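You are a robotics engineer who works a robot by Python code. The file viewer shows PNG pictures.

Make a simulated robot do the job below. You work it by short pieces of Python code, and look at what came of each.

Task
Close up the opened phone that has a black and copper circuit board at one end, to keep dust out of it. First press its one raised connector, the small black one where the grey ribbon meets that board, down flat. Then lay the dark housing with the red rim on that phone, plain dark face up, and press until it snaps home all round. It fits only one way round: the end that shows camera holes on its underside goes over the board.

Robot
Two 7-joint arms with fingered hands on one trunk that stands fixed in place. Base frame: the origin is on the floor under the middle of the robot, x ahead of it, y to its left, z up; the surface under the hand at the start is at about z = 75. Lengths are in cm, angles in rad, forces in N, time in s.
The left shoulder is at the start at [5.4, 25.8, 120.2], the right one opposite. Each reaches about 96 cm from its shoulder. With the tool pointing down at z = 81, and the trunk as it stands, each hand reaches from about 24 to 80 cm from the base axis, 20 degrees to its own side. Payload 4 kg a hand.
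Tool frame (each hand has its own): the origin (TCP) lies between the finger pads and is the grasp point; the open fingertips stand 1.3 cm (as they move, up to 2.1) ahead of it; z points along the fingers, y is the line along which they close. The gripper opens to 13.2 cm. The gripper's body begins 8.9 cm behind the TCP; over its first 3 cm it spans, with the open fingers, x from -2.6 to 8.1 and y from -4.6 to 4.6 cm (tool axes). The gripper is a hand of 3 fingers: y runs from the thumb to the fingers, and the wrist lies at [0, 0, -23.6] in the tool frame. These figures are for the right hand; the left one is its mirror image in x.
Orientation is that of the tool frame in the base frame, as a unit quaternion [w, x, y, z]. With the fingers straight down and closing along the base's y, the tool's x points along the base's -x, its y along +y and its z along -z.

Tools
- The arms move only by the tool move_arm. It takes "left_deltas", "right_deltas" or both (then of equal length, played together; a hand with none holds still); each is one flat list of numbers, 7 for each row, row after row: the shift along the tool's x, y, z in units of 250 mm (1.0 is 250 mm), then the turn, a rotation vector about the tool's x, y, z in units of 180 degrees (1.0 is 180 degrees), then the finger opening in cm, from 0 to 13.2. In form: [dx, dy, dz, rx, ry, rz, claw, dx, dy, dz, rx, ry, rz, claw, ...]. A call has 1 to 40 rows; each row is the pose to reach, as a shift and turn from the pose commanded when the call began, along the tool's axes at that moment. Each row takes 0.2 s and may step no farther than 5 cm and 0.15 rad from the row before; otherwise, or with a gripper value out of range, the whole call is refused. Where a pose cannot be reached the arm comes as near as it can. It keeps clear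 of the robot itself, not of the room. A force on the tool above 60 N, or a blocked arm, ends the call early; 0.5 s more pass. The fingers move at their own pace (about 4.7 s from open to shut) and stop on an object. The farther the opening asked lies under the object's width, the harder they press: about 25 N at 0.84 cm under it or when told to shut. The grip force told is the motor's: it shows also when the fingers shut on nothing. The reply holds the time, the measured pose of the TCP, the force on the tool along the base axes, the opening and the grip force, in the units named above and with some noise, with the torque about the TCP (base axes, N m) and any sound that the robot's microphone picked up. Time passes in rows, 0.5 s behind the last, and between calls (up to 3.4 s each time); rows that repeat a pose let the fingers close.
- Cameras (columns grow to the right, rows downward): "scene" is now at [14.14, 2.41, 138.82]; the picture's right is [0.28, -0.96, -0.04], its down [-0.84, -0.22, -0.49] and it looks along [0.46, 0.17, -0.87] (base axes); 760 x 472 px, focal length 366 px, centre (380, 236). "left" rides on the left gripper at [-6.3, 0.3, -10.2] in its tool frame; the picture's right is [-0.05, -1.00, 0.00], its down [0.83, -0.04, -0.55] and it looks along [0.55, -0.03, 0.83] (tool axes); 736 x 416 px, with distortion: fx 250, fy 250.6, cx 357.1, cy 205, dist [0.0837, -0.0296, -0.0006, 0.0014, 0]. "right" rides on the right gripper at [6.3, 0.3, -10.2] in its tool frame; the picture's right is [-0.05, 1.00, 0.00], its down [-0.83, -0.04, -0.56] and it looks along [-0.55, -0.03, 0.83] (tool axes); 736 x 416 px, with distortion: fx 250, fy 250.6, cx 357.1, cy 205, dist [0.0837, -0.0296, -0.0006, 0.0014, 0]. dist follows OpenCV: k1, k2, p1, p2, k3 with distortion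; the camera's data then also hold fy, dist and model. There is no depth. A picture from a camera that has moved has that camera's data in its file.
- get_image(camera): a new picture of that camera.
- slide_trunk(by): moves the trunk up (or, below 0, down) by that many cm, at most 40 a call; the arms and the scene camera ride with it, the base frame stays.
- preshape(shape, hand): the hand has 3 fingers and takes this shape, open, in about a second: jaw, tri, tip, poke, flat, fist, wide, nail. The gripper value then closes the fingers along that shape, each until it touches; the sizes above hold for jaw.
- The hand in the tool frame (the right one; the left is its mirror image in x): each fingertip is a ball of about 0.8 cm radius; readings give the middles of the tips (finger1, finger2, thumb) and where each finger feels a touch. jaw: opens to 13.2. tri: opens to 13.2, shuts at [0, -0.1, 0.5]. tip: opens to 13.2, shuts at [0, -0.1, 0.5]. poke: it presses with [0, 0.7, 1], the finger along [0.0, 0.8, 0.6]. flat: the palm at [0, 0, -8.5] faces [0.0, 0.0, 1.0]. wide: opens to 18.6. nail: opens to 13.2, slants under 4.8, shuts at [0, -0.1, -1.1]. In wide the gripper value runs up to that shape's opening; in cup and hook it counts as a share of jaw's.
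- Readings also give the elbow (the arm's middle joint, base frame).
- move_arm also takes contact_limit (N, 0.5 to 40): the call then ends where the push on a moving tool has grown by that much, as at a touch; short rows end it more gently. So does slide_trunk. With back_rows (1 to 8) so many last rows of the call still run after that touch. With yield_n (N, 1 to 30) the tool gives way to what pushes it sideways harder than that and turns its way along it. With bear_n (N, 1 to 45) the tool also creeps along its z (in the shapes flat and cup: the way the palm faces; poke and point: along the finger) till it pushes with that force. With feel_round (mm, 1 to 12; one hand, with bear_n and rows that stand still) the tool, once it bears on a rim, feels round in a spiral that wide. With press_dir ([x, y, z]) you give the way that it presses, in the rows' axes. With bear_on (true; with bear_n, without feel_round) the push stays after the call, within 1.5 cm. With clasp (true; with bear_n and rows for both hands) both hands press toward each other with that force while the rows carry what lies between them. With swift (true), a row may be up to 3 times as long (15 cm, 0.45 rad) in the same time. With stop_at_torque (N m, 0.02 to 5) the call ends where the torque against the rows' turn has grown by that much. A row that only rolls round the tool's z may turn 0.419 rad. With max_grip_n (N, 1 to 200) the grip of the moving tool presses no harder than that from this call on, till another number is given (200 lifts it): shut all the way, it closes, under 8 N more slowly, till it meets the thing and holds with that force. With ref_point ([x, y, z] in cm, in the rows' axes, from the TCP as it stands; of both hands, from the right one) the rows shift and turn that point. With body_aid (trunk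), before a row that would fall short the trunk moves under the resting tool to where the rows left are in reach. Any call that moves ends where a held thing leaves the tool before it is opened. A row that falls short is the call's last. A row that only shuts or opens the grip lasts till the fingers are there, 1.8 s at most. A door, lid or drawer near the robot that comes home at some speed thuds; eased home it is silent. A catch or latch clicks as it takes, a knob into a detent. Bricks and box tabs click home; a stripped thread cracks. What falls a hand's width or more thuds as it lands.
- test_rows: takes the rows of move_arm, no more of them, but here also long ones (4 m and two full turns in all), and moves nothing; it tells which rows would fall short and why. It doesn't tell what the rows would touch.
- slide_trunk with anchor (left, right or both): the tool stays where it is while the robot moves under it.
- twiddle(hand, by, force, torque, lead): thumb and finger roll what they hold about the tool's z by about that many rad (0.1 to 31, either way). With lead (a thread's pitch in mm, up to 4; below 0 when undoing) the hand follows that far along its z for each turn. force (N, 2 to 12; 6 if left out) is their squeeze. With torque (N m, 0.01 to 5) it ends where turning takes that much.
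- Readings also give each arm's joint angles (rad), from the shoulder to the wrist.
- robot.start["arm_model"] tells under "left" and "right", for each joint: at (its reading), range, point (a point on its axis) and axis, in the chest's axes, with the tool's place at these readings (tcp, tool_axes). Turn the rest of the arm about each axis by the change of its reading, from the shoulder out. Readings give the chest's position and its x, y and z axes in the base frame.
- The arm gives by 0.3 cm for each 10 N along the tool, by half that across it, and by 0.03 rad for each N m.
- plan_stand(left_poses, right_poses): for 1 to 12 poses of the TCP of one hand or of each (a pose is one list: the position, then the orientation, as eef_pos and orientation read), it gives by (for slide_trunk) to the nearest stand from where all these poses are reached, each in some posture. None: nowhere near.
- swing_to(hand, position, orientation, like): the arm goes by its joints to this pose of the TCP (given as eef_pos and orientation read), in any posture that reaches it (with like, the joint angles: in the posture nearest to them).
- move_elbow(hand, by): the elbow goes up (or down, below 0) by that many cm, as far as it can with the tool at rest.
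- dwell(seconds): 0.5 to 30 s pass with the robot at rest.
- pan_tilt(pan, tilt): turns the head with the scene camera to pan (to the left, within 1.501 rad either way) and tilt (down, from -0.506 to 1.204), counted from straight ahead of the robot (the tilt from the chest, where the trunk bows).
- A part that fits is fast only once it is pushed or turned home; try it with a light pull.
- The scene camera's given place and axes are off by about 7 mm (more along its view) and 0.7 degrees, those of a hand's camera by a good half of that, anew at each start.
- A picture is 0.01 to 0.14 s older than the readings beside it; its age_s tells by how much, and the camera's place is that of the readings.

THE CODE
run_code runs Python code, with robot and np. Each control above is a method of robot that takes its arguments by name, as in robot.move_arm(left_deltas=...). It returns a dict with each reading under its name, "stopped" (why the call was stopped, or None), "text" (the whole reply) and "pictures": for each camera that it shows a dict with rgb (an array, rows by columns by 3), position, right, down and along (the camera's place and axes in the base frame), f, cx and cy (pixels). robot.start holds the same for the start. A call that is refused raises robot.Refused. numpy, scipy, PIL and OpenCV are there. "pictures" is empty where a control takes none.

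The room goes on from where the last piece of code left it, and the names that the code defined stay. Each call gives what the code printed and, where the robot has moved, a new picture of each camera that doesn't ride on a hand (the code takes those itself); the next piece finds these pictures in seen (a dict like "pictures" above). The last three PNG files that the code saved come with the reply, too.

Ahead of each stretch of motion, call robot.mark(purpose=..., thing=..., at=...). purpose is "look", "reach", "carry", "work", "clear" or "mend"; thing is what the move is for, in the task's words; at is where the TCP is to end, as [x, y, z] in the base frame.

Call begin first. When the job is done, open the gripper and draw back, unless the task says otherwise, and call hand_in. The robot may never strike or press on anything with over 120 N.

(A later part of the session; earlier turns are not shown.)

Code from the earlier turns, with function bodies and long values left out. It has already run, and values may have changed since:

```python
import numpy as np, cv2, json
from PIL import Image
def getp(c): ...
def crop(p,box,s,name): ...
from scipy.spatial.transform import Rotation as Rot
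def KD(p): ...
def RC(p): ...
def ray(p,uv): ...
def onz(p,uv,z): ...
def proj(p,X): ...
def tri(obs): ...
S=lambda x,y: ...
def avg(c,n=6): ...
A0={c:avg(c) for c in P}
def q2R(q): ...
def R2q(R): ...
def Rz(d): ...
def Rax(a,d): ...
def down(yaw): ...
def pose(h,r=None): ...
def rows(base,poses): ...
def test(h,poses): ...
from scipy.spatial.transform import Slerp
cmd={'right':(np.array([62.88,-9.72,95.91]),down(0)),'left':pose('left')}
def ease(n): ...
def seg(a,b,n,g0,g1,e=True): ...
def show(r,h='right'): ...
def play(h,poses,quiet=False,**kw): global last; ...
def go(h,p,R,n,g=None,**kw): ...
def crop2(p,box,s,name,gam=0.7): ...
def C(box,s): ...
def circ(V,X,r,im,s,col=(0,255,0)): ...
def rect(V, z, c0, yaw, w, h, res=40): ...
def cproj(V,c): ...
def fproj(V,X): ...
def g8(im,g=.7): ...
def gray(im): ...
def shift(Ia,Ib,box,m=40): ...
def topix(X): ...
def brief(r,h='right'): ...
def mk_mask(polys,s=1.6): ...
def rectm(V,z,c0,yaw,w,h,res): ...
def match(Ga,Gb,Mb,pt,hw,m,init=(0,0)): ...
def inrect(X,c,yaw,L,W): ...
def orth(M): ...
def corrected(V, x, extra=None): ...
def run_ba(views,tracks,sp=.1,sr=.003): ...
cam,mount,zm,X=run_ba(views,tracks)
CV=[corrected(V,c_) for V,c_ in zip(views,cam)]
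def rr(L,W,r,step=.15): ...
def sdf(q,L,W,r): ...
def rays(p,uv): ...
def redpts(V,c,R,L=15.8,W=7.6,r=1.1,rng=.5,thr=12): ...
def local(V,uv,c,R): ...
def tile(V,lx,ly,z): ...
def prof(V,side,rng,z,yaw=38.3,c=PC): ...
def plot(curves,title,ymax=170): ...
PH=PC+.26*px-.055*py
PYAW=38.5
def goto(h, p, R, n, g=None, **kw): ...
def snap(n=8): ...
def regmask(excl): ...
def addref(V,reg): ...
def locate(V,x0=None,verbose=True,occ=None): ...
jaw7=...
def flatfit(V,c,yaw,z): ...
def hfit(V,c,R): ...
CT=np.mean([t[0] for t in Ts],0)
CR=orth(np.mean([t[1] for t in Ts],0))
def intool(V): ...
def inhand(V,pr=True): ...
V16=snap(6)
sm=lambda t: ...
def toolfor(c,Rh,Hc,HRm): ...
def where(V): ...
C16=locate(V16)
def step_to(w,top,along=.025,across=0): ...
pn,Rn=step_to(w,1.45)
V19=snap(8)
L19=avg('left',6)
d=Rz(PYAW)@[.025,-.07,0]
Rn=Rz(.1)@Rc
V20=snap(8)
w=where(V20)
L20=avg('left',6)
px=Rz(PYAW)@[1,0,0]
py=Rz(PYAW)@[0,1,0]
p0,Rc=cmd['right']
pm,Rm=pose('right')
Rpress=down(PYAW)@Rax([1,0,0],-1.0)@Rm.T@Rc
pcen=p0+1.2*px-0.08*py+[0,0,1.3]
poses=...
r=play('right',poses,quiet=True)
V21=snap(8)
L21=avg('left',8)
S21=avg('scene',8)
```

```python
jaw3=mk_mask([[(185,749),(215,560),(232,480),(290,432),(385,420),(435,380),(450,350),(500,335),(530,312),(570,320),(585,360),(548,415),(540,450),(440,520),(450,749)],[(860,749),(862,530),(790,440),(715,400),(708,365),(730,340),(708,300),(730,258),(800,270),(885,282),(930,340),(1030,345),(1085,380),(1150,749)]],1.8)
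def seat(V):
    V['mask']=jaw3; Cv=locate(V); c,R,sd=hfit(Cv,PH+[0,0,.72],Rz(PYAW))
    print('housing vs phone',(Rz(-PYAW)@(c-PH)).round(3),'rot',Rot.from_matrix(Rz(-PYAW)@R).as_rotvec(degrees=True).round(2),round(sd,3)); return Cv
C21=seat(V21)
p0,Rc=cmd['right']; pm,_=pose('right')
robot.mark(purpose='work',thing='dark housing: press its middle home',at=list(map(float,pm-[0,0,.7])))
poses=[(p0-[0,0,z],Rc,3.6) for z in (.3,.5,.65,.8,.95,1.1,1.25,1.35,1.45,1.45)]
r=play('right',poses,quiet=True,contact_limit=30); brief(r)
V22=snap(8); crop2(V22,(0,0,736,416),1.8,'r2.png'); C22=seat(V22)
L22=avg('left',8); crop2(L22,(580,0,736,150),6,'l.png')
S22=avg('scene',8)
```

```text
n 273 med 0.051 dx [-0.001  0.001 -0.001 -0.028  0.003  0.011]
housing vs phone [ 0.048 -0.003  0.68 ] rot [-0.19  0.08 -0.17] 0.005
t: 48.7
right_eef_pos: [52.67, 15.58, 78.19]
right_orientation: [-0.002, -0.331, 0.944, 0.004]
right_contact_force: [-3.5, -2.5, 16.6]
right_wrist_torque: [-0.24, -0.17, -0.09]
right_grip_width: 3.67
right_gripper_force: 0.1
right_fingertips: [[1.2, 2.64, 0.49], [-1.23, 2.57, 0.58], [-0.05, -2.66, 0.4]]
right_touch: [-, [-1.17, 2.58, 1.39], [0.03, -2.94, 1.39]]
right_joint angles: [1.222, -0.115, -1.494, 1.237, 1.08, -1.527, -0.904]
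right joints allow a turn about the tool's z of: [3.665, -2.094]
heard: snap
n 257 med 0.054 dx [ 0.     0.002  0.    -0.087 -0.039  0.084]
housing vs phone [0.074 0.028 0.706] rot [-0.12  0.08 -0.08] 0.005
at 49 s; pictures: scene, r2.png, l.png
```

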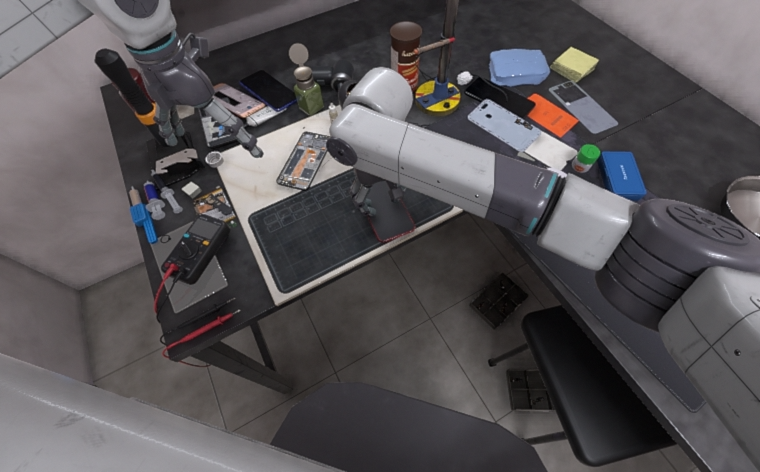

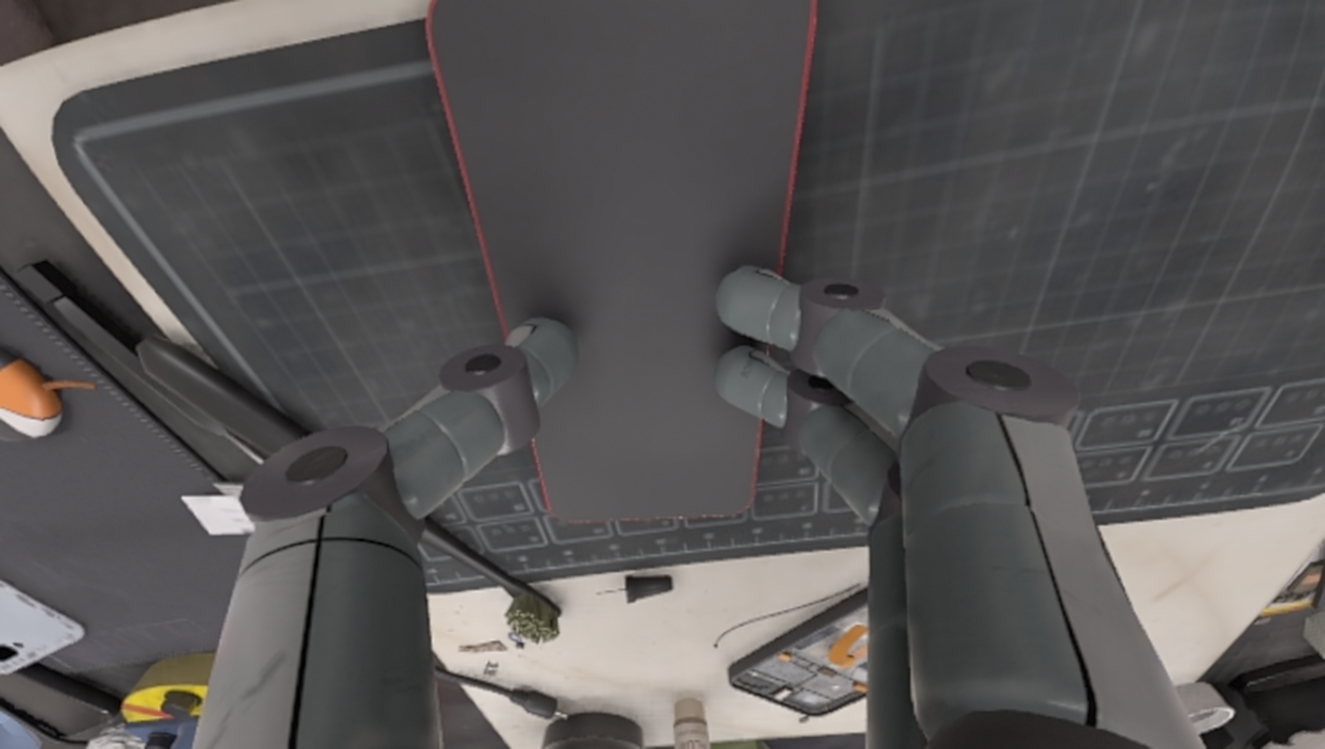

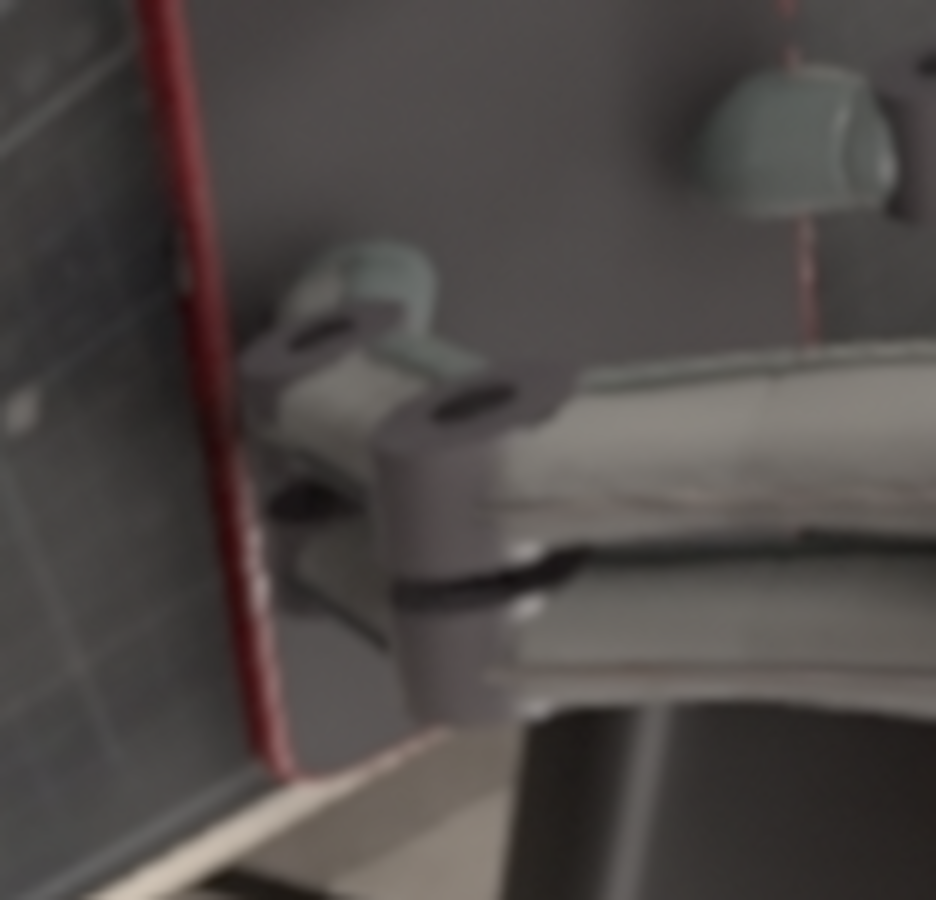

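```python
pdeep,Rc=cmd['right']; pm,_=pose('right')
ptouch=pdeep+[0,0,.82]
def press_at(a0,a1,n):
    robot.mark(purpose='work',thing='dark housing: press its %s home'%('board end' if a1>0 else 'other end'),at=list(map(float,pm+a1*px)))
    poses=[(ptouch+a0*px+[0,0,z],Rc,3.6) for z in (-.1,.5)]
    for t in ease(n): poses.append((ptouch+(a0+(a1-a0)*t)*px+[0,0,.55+.45*np.sin(np.pi*t)],Rc,3.6))
    poses+=[(ptouch+a1*px+[0,0,z],Rc,3.6) for z in (.25,0,-.25,-.5,-.75,-.95,-1.05,-1.05)]
    r=play('right',poses,quiet=True); brief(r); return r
r=press_at(0,5.2,4)
V23=snap(6); C23=seat(V23); crop2(V23,(0,0,736,416),1.4,'r.png')
if not r['stopped']:
    r=press_at(5.2,-5.2,6)
    V24=snap(6); C24=seat(V24); crop2(V24,(0,0,736,416),1.4,'r2.png')
    L24=avg('left',8); crop2(L24,(580,0,736,150),6,'l.png')
```

```text
t: 52.0
right_eef_pos: [56.72, 18.87, 78.11]
right_orientation: [-0.001, -0.332, 0.943, 0.003]
right_contact_force: [-1.4, -2.9, 21.3]
right_wrist_torque: [-0.33, -0.2, -0.05]
right_grip_width: 3.72
right_gripper_force: 0.1
right_fingertips: [[1.2, 2.64, 0.49], [-1.23, 2.57, 0.58], [-0.05, -2.66, 0.4]]
right_touch: [[1.23, 2.5, 1.41], [-1.04, 2.64, 1.36], [0.09, -3.0, 1.39]]
right_joint angles: [1.279, -0.332, -1.496, 0.836, 1.133, -1.454, -1.072]
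right joints allow a turn about the tool's z of: [2.269, -1.92]
n 209 med 0.1 dx [ 0.001 -0.001 -0.    -0.068 -0.168 -0.042]
housing vs phone [0.084 0.026 0.705] rot [-0.12  0.22 -0.06] 0.005
t: 55.7
right_eef_pos: [48.55, 12.32, 78.21]
right_orientation: [-0.002, -0.33, 0.944, 0.004]
right_contact_force: [-1.3, -4.2, 21.8]
right_wrist_torque: [-0.38, -0.24, -0.06]
right_grip_width: 3.56
right_gripper_force: 0.0
right_fingertips: [[1.2, 2.64, 0.49], [-1.11, 2.48, 0.49], [-0.05, -2.66, 0.4]]
right_touch: [[1.11, 2.48, 1.38], [-1.17, 2.5, 1.36], [-0.06, -3.02, 1.37]]
right_joint angles: [1.189, 0.037, -1.513, 1.511, 1.058, -1.566, -0.785]
right joints allow a turn about the tool's z of: [3.84, -2.269]
n 264 med 0.054 dx [ 0.001  0.001 -0.001 -0.098 -0.126  0.017]
housing vs phone [0.098 0.049 0.702] rot [-0.34 -0.22 -0.07] 0.008
at 56 s; pictures: scene, r.png, r2.png, l.png
```

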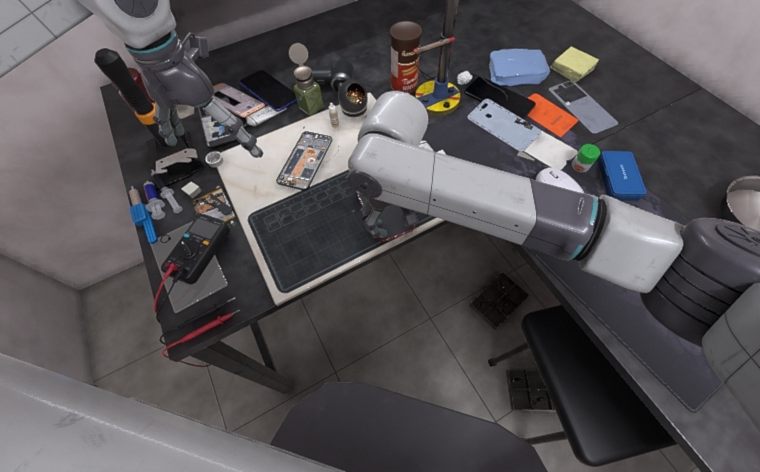

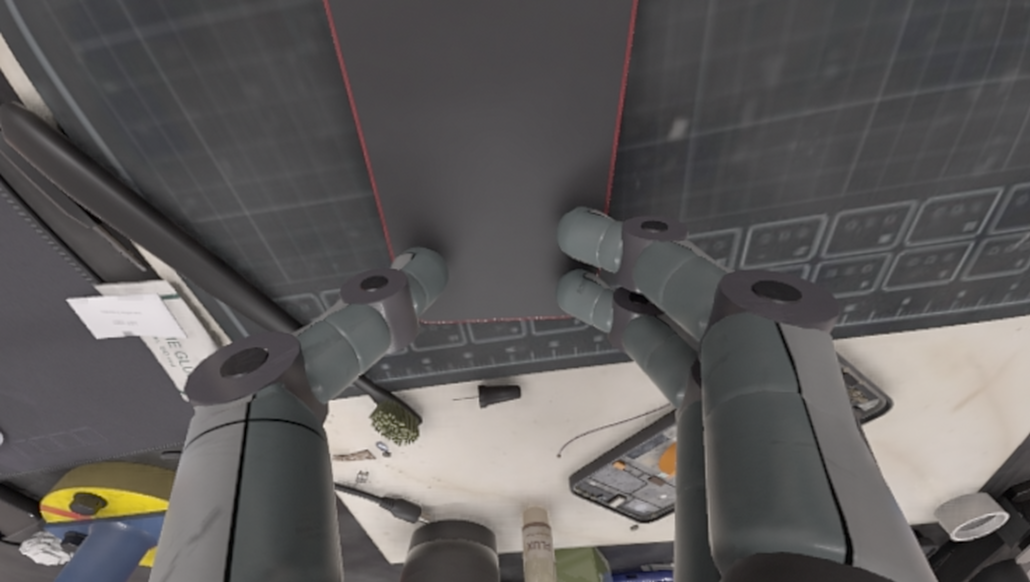

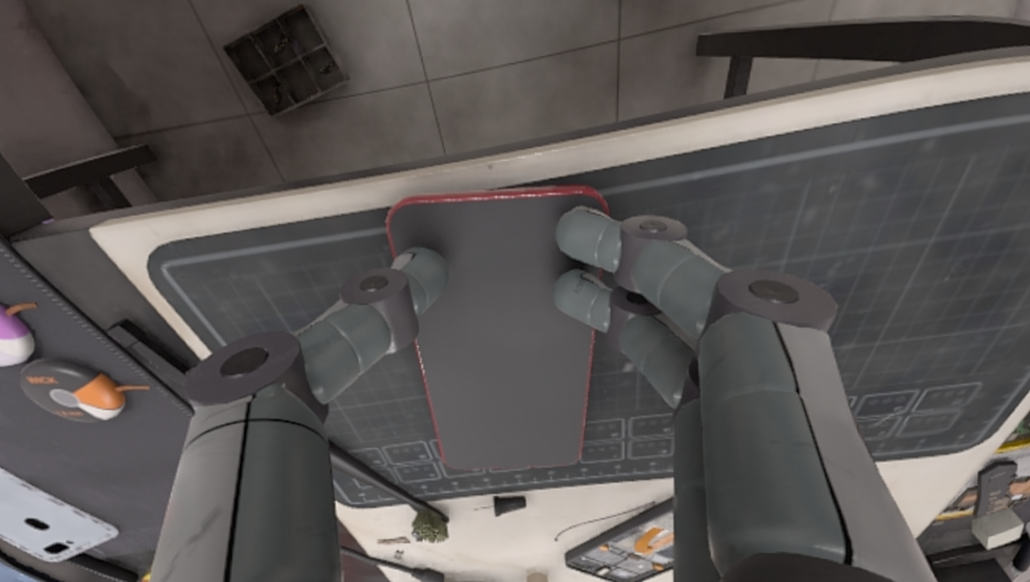

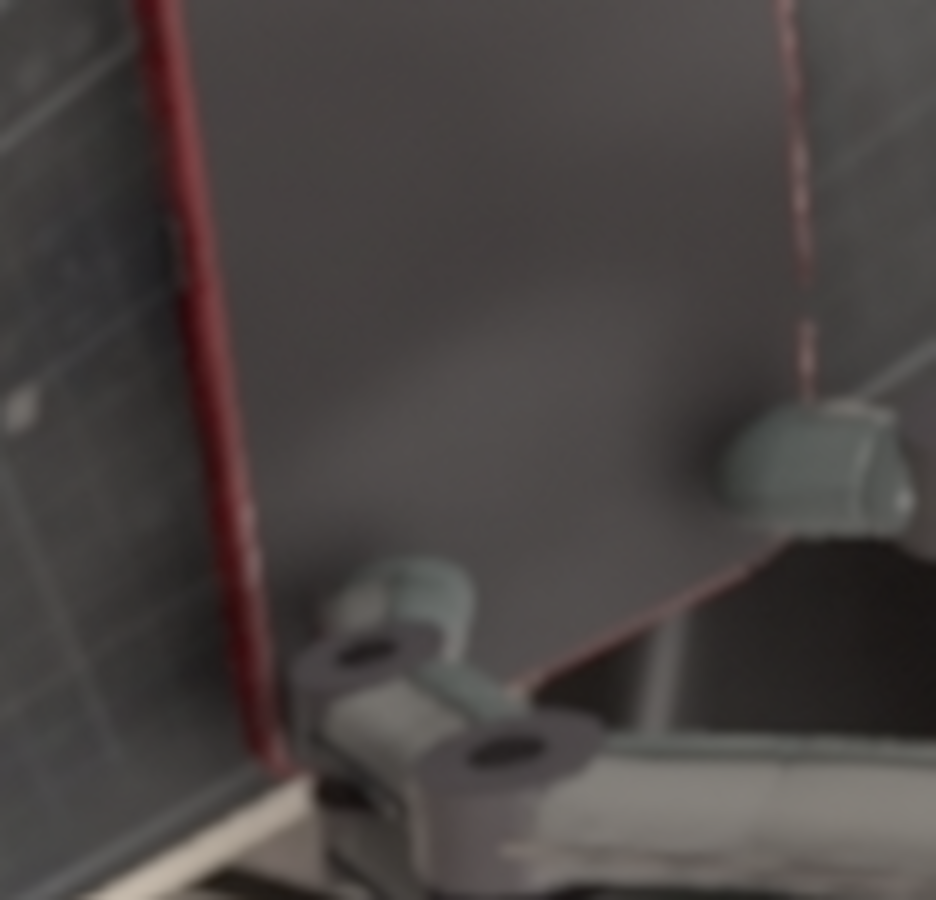

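```python
a0=-5.2; a1=-0.75
off=-0.0*py
robot.mark(purpose='reach',thing='rim of the dark housing, for a light pull',at=list(map(float,pm+a1*px-[0,0,.85])))
poses=[(ptouch+a0*px+[0,0,z],Rc,3.6) for z in (-.2,.4)]
for t in ease(8): poses.append((ptouch+(a0+(a1-a0)*t)*px+[0,0,.6+.3*np.sin(np.pi*t)],Rc,8.6))
r=play('right',poses,quiet=True); brief(r)
V25=snap(6); V25['mask']=jaw7; C25=locate(V25); c,R,sd=hfit(C25,PH+[0,0,.72],Rz(PYAW))
print((Rz(-PYAW)@(c-PH)).round(3),Rot.from_matrix(Rz(-PYAW)@R).as_rotvec(degrees=True).round(2))
Rt=RC(C25).T@CR; pt=C25['position']-Rt@CT; rel=Rz(-PYAW)@(pt-c); print('tool vs housing',rel)
crop2(V25,(0,0,736,416),1.6,'r2.png')
L25=avg('left',8)
```

```text
t: 58.0
right_eef_pos: [51.93, 15.16, 78.89]
right_orientation: [-0.004, -0.332, 0.943, 0.009]
right_contact_force: [-0.2, -0.4, 0.2]
right_wrist_torque: [0.0, 0.02, 0.03]
right_grip_width: 8.54
right_gripper_force: 0.1
right_fingertips: [[1.26, 5.11, 0.55], [-1.16, 5.04, 0.53], [-0.04, -5.12, 0.43]]
right_joint angles: [1.229, -0.079, -1.489, 1.306, 1.096, -1.546, -0.878]
right joints allow a turn about the tool's z of: [3.665, -2.094]
n 217 med 0.048 dx [ 0.001  0.001 -0.001  0.006 -0.15  -0.078]
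[0.144 0.051 0.721] [-0.18  0.06 -0.04]
tool vs housing [-0.952 -0.01   1.953]
at 58 s; pictures: scene, r2.png
```

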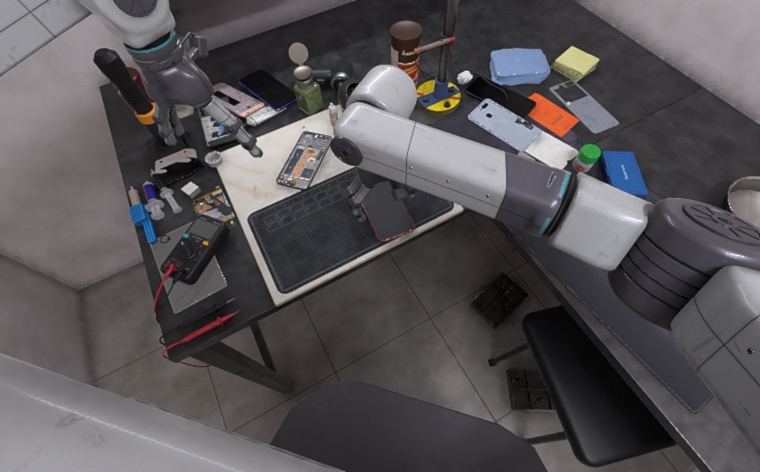

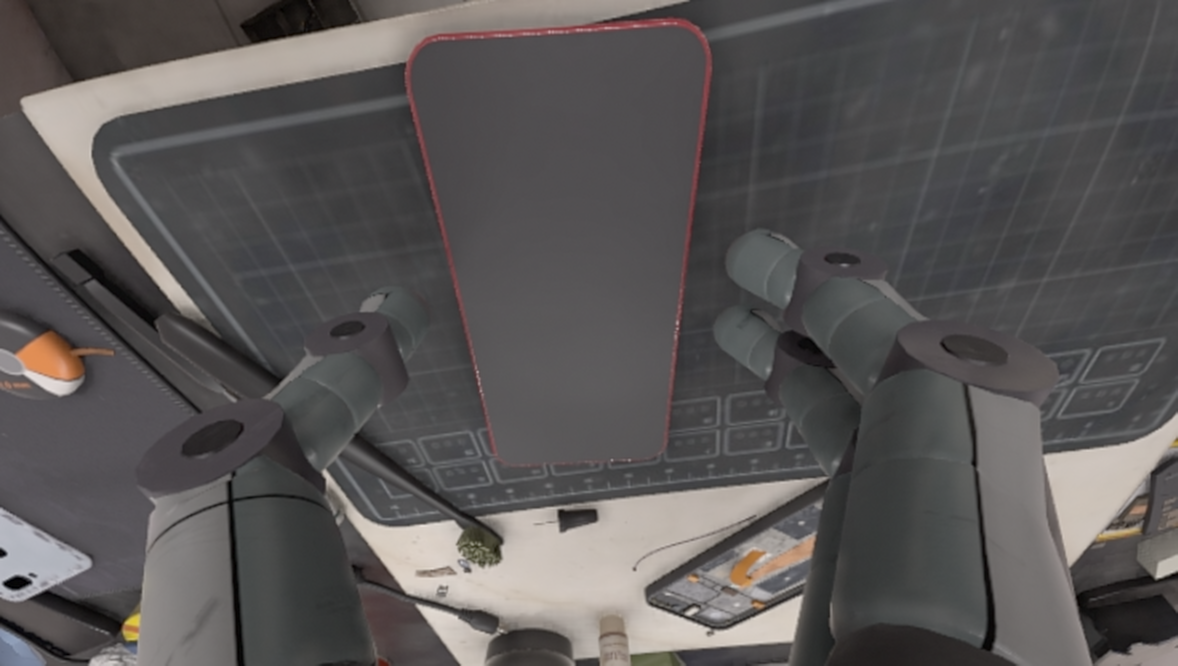

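```python
p0,Rc=cmd['right']; d=.3*px+.08*py
poses=[(p0+d*min(1,z/.8)-[0,0,z],Rc,8.6) for z in (.4,.9,1.25,1.45,1.55,1.63,1.68)]
r=play('right',poses,quiet=True,contact_limit=6); brief(r)
if r['right_eef_pos'][2]<77.5:
    p0,Rc=cmd['right']
    r=play('right',[(p0,Rc,6.2)]*5,quiet=True,max_grip_n=10,bear_n=4); brief(r)
    V26=snap(4); inhand(V26); L26=avg('left',8)
    p0,Rc=cmd['right']; pgrip=p0.copy()
    robot.mark(purpose='work',thing='dark housing: light pull to check that it holds',at=list(map(float,p0+[0,0,.9])))
    r=play('right',[(p0+[0,0,z],Rc,6.2) for z in (.15,.4,.7,.95,.95,.95,.95)],quiet=True); brief(r)
    V27=snap(6); V27['mask']=jaw7; w=where(V27)
    L27=avg('left',8)
    im=np.hstack([cv2.resize(L['rgb'][0:140,590:670],None,fx=6,fy=6,interpolation=cv2.INTER_CUBIC) for L in (L19,L26,L27)])
    Image.fromarray(np.clip(255*(np.clip(im,0,255)/170)**.7,0,255).astype(np.uint8)).save('l.png')
    crop2(avg('scene',6),(345,175,430,250),11,'s.png')
```

```text
t: 60.4
right_eef_pos: [52.2, 15.51, 77.37]
right_orientation: [-0.004, -0.332, 0.943, 0.006]
right_contact_force: [0.5, 0.0, 2.0]
right_wrist_torque: [-0.08, -0.08, 0.05]
right_grip_width: 8.65
right_gripper_force: 0.1
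right_fingertips: [[1.26, 5.11, 0.55], [-1.16, 5.04, 0.53], [-0.04, -5.12, 0.43]]
right_touch: [-, -, [-0.15, -5.7, 1.26]]
right_joint angles: [1.213, -0.096, -1.504, 1.265, 1.079, -1.518, -0.892]
right joints allow a turn about the tool's z of: [3.491, -2.094]
stopped in row 7 (right hand): the force on the tool changed by as much as was asked; the commanded pose now lies on the row's line, as far along as the tool got
t: 62.5
right_eef_pos: [52.21, 15.48, 77.37]
right_orientation: [-0.003, -0.332, 0.943, 0.004]
right_contact_force: [1.1, -0.9, 4.7]
right_mean force: [0.92, -0.81, 3.79]
right_wrist_torque: [-0.11, -0.1, 0.02]
right_grip_width: 7.18
right_gripper_force: 9.3
right_fingertips: [[1.16, 4.25, 0.53], [-1.22, 4.33, 0.48], [-0.08, -4.51, 0.43]]
right_touch: [[1.24, 3.76, 0.69], [-1.12, 3.71, 0.65], [-0.01, -4.12, 0.71]]
right_joint angles: [1.213, -0.098, -1.506, 1.265, 1.077, -1.518, -0.892]
right joints allow a turn about the tool's z of: [3.491, -2.094]
in hand [-0.629  0.015  0.431] [-0.83  -0.009 -0.354] 0.004
t: 64.0
right_eef_pos: [52.15, 15.32, 78.14]
right_orientation: [-0.004, -0.333, 0.943, 0.007]
right_contact_force: [-1.4, 0.4, -0.7]
right_mean force: [0.34, 0.1, -1.23]
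right_wrist_torque: [0.0, 0.01, -0.02]
right_grip_width: 7.12
right_gripper_force: 10.5
right_fingertips: [[1.16, 4.25, 0.53], [-1.22, 4.33, 0.48], [-0.08, -4.51, 0.43]]
right_touch: [[1.22, 3.81, 0.69], [-1.02, 3.66, 0.76], [0.02, -3.91, 0.72]]
right_joint angles: [1.22, -0.093, -1.494, 1.278, 1.086, -1.532, -0.888]
right joints allow a turn about the tool's z of: [3.491, -2.094]
n 179 med 0.054 dx [ 0.     0.001 -0.001 -0.112 -0.151 -0.018]
in hand [-0.62   0.018  0.548] [-0.172  2.385 -0.369] 0.006
housing vs phone: along,across,top [0.149 0.182 1.347] rot deg [ 0.7   2.53 -0.08] tool map-reading [ 0.08 -0.07 -0.05]
at 64 s; pictures: scene, l.png, s.png
```

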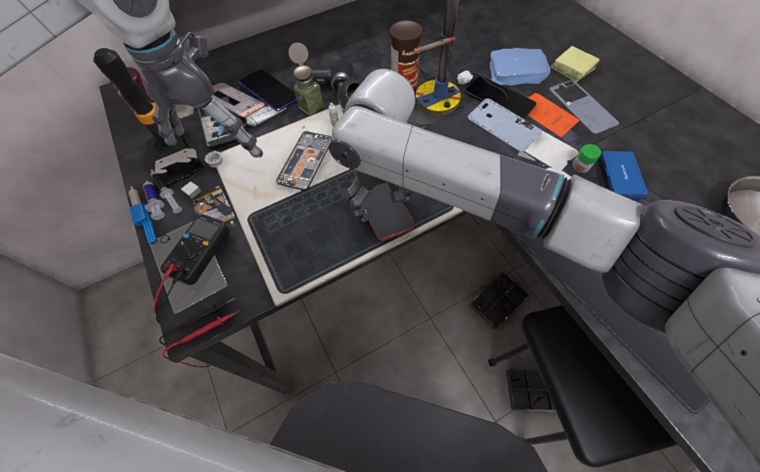

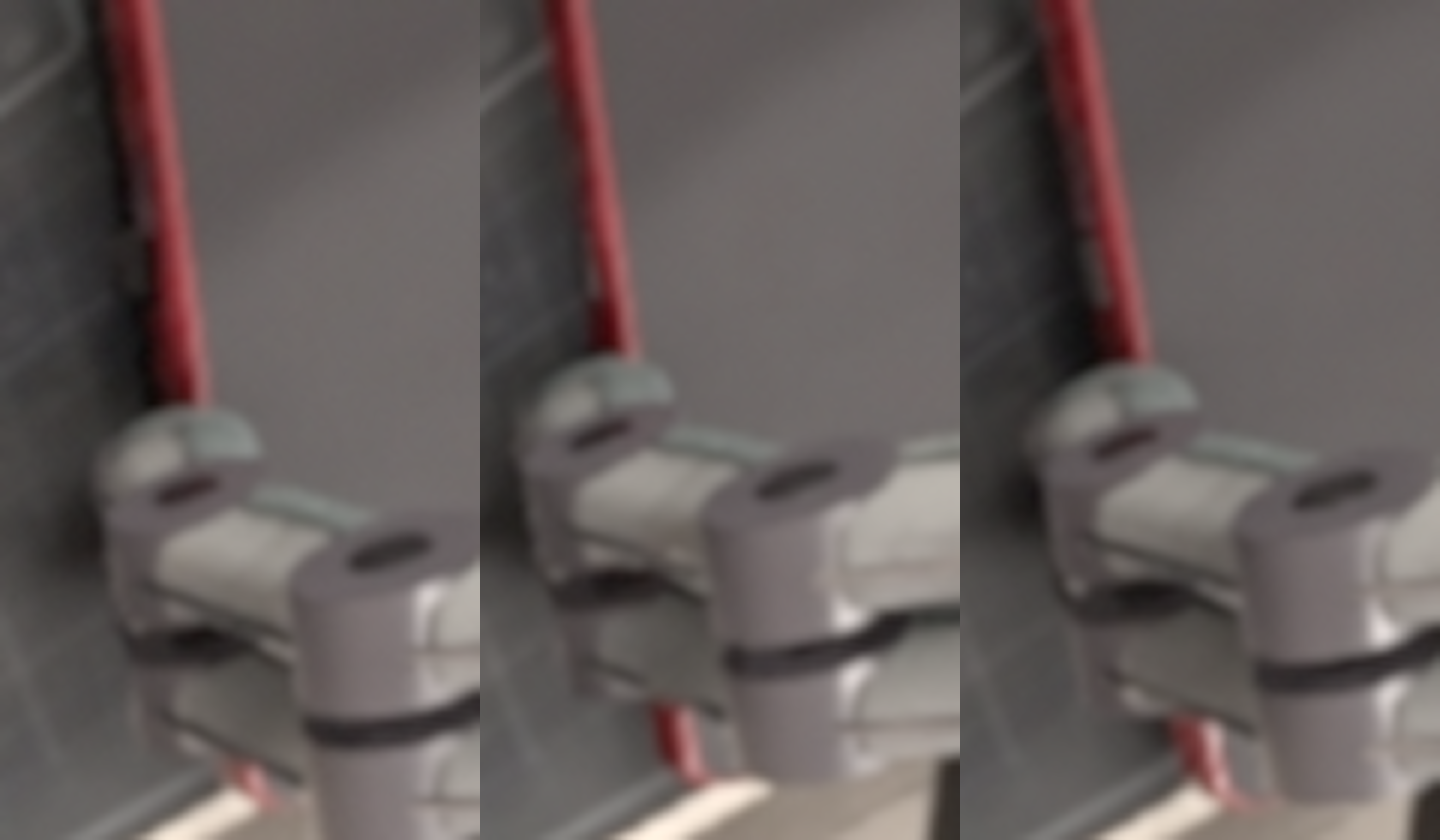

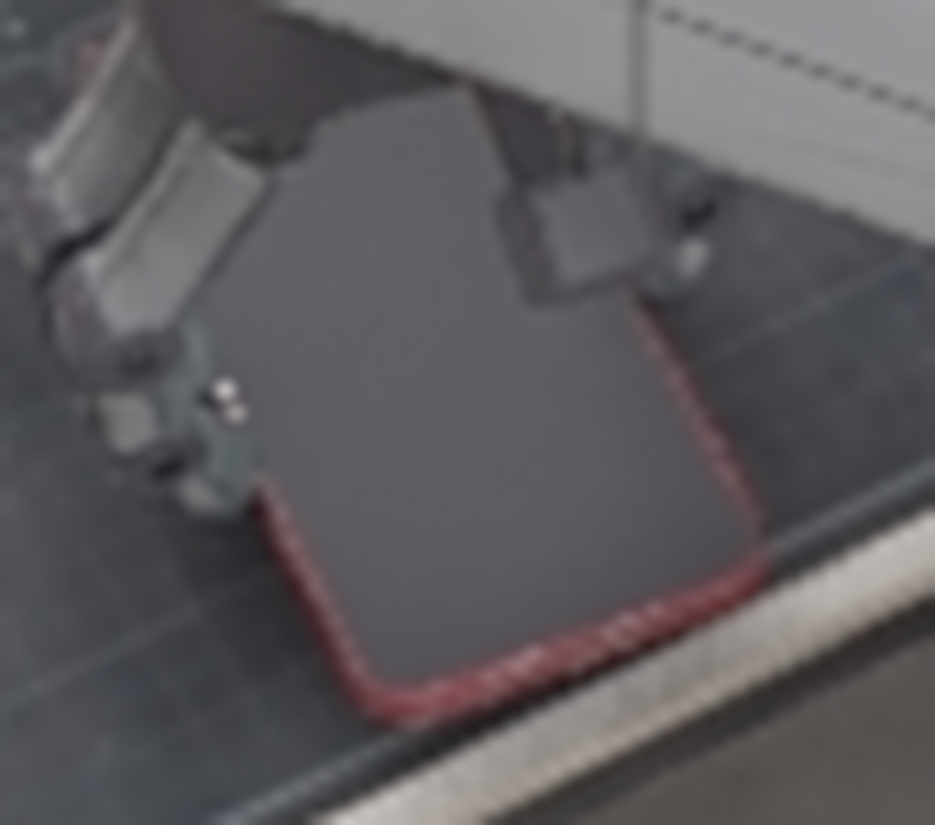

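```python
p0,Rc=cmd['right']
robot.mark(purpose='carry',thing='closed phone back onto the mat',at=list(map(float,pgrip)))
r=play('right',[(pgrip+[0,0,z],Rc,6.2) for z in (.7,.45,.25,.1,0)],quiet=True,contact_limit=4); brief(r)
if r['right_eef_pos'][2]<77.6:
    p0,Rc=cmd['right']; pe=np.array([54.,-6.,95.]); Re=down(10)
    robot.mark(purpose='clear',thing='closed phone',at=list(map(float,pe)))
    poses=[(p0,Rc,10)]*3; n=14; sl=Slerp([0,1],Rot.from_matrix([Rc,Re]))
    for t in np.arange(1,n+1)/n:
        s_=sm((t-.22)/.78); p=p0+(pe-p0)*s_; p[2]=p0[2]+(pe[2]-p0[2])*sm(t/.85)
        poses.append((p,sl(s_).as_matrix(),10))
    r=play('right',poses,quiet=True); brief(r)
    SF=avg('scene',6); crop2(SF,(260,120,470,300),5,'s.png',1)
    LF=avg('left',6); crop2(LF,(520,0,736,170),5,'l.png')
    Image.fromarray(np.vstack([A0['scene']['rgb'],SF['rgb']]).astype(np.uint8)).save('r.png')
```

```text
t: 65.8
right_eef_pos: [52.17, 15.35, 77.41]
right_orientation: [-0.003, -0.333, 0.943, 0.006]
right_contact_force: [0.5, -0.1, 0.2]
right_wrist_torque: [-0.01, -0.02, -0.04]
right_grip_width: 7.11
right_gripper_force: 9.8
right_fingertips: [[1.16, 4.25, 0.53], [-1.22, 4.33, 0.48], [-0.08, -4.51, 0.43]]
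right_touch: [[1.21, 3.76, 0.73], [-1.01, 3.83, 0.71], [-0.04, -3.85, 0.68]]
right_joint angles: [1.213, -0.096, -1.501, 1.265, 1.077, -1.52, -0.894]
right joints allow a turn about the tool's z of: [3.491, -2.094]
stopped in row 5 (right hand): the force on the tool changed by as much as was asked; the commanded pose now lies on the row's line, as far along as the tool got
t: 71.0
right_eef_pos: [54.03, -6.12, 94.92]
right_orientation: [-0.002, -0.086, 0.996, 0.003]
right_contact_force: [-0.4, 0.2, -0.4]
right_wrist_torque: [0.04, -0.01, 0.01]
right_grip_width: 9.8
right_gripper_force: 0.0
right_fingertips: [[1.22, 5.8, 0.46], [-1.21, 5.78, 0.58], [-0.03, -5.91, 0.35]]
right_joint angles: [1.389, 0.499, -1.274, 1.89, 1.351, -1.78, -0.417]
right joints allow a turn about the tool's z of: [3.491, -2.618]
at 71 s; pictures: scene, s.png, l.png, r.png
```

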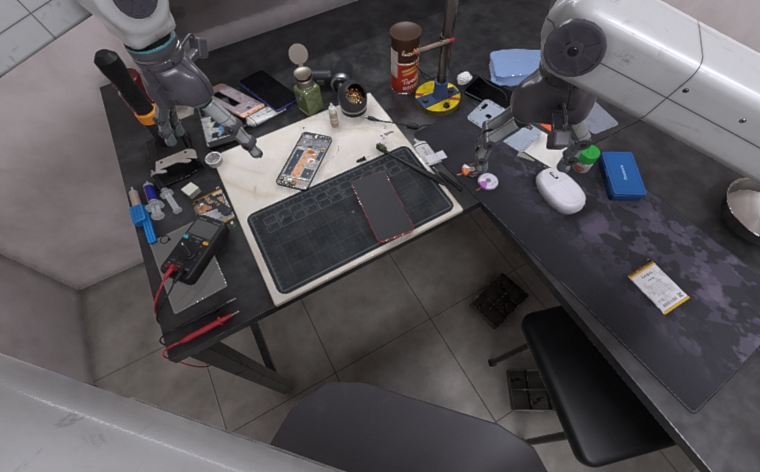

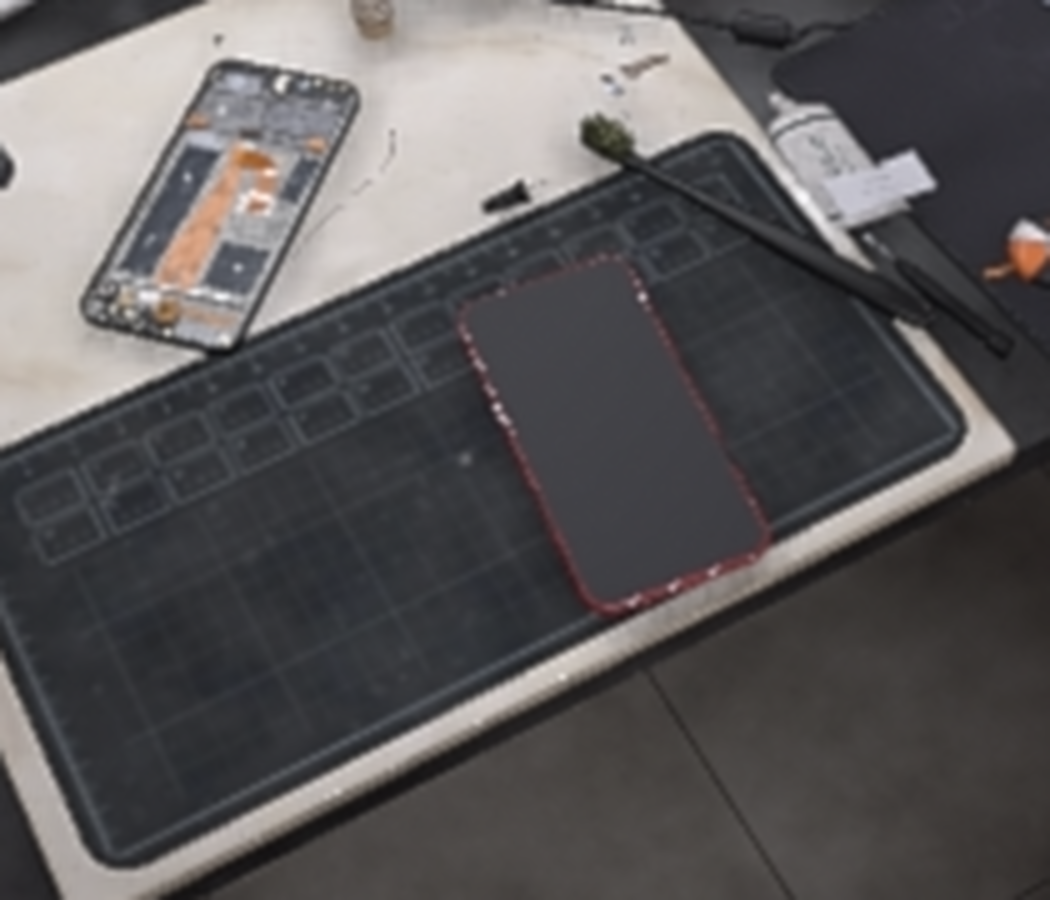

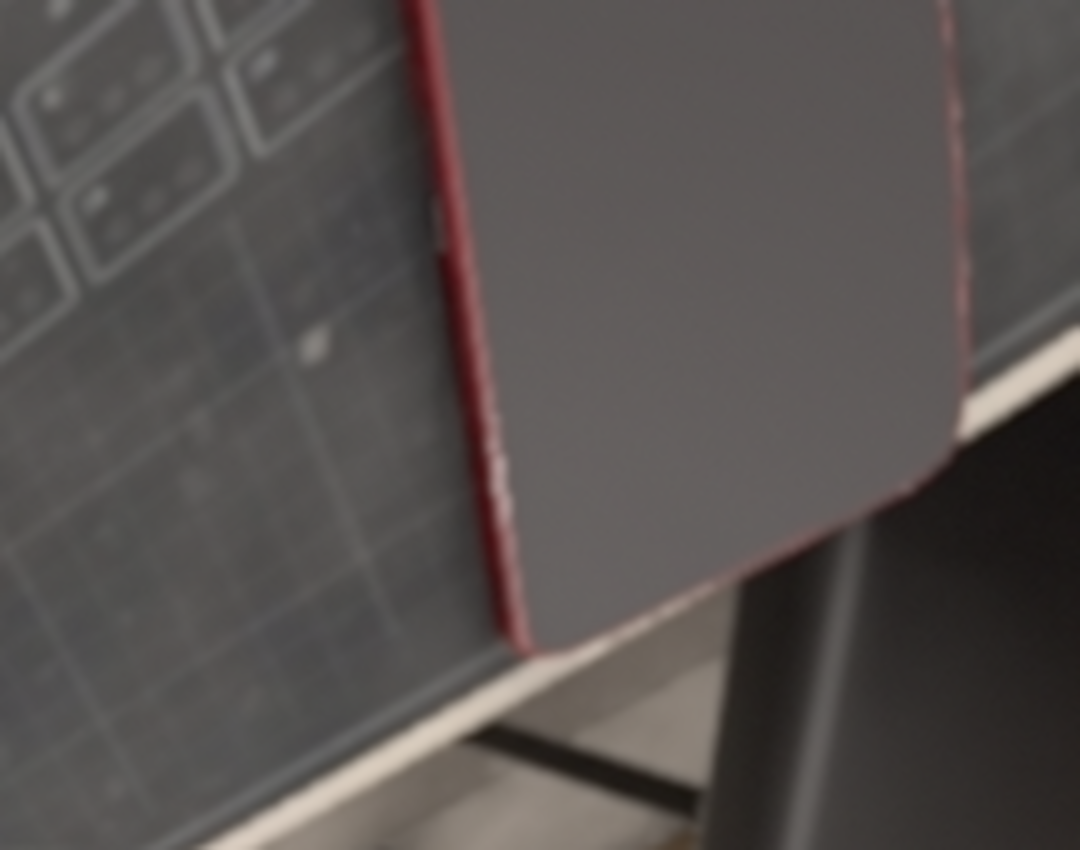

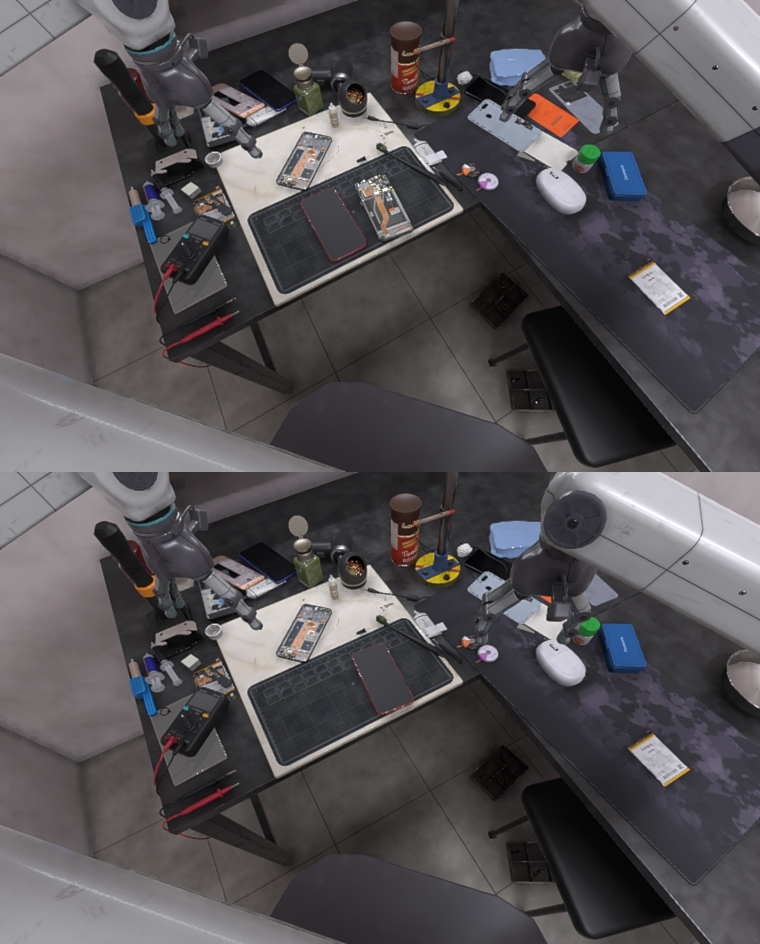

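Request:
hand_in()

```text
Handed in.
```

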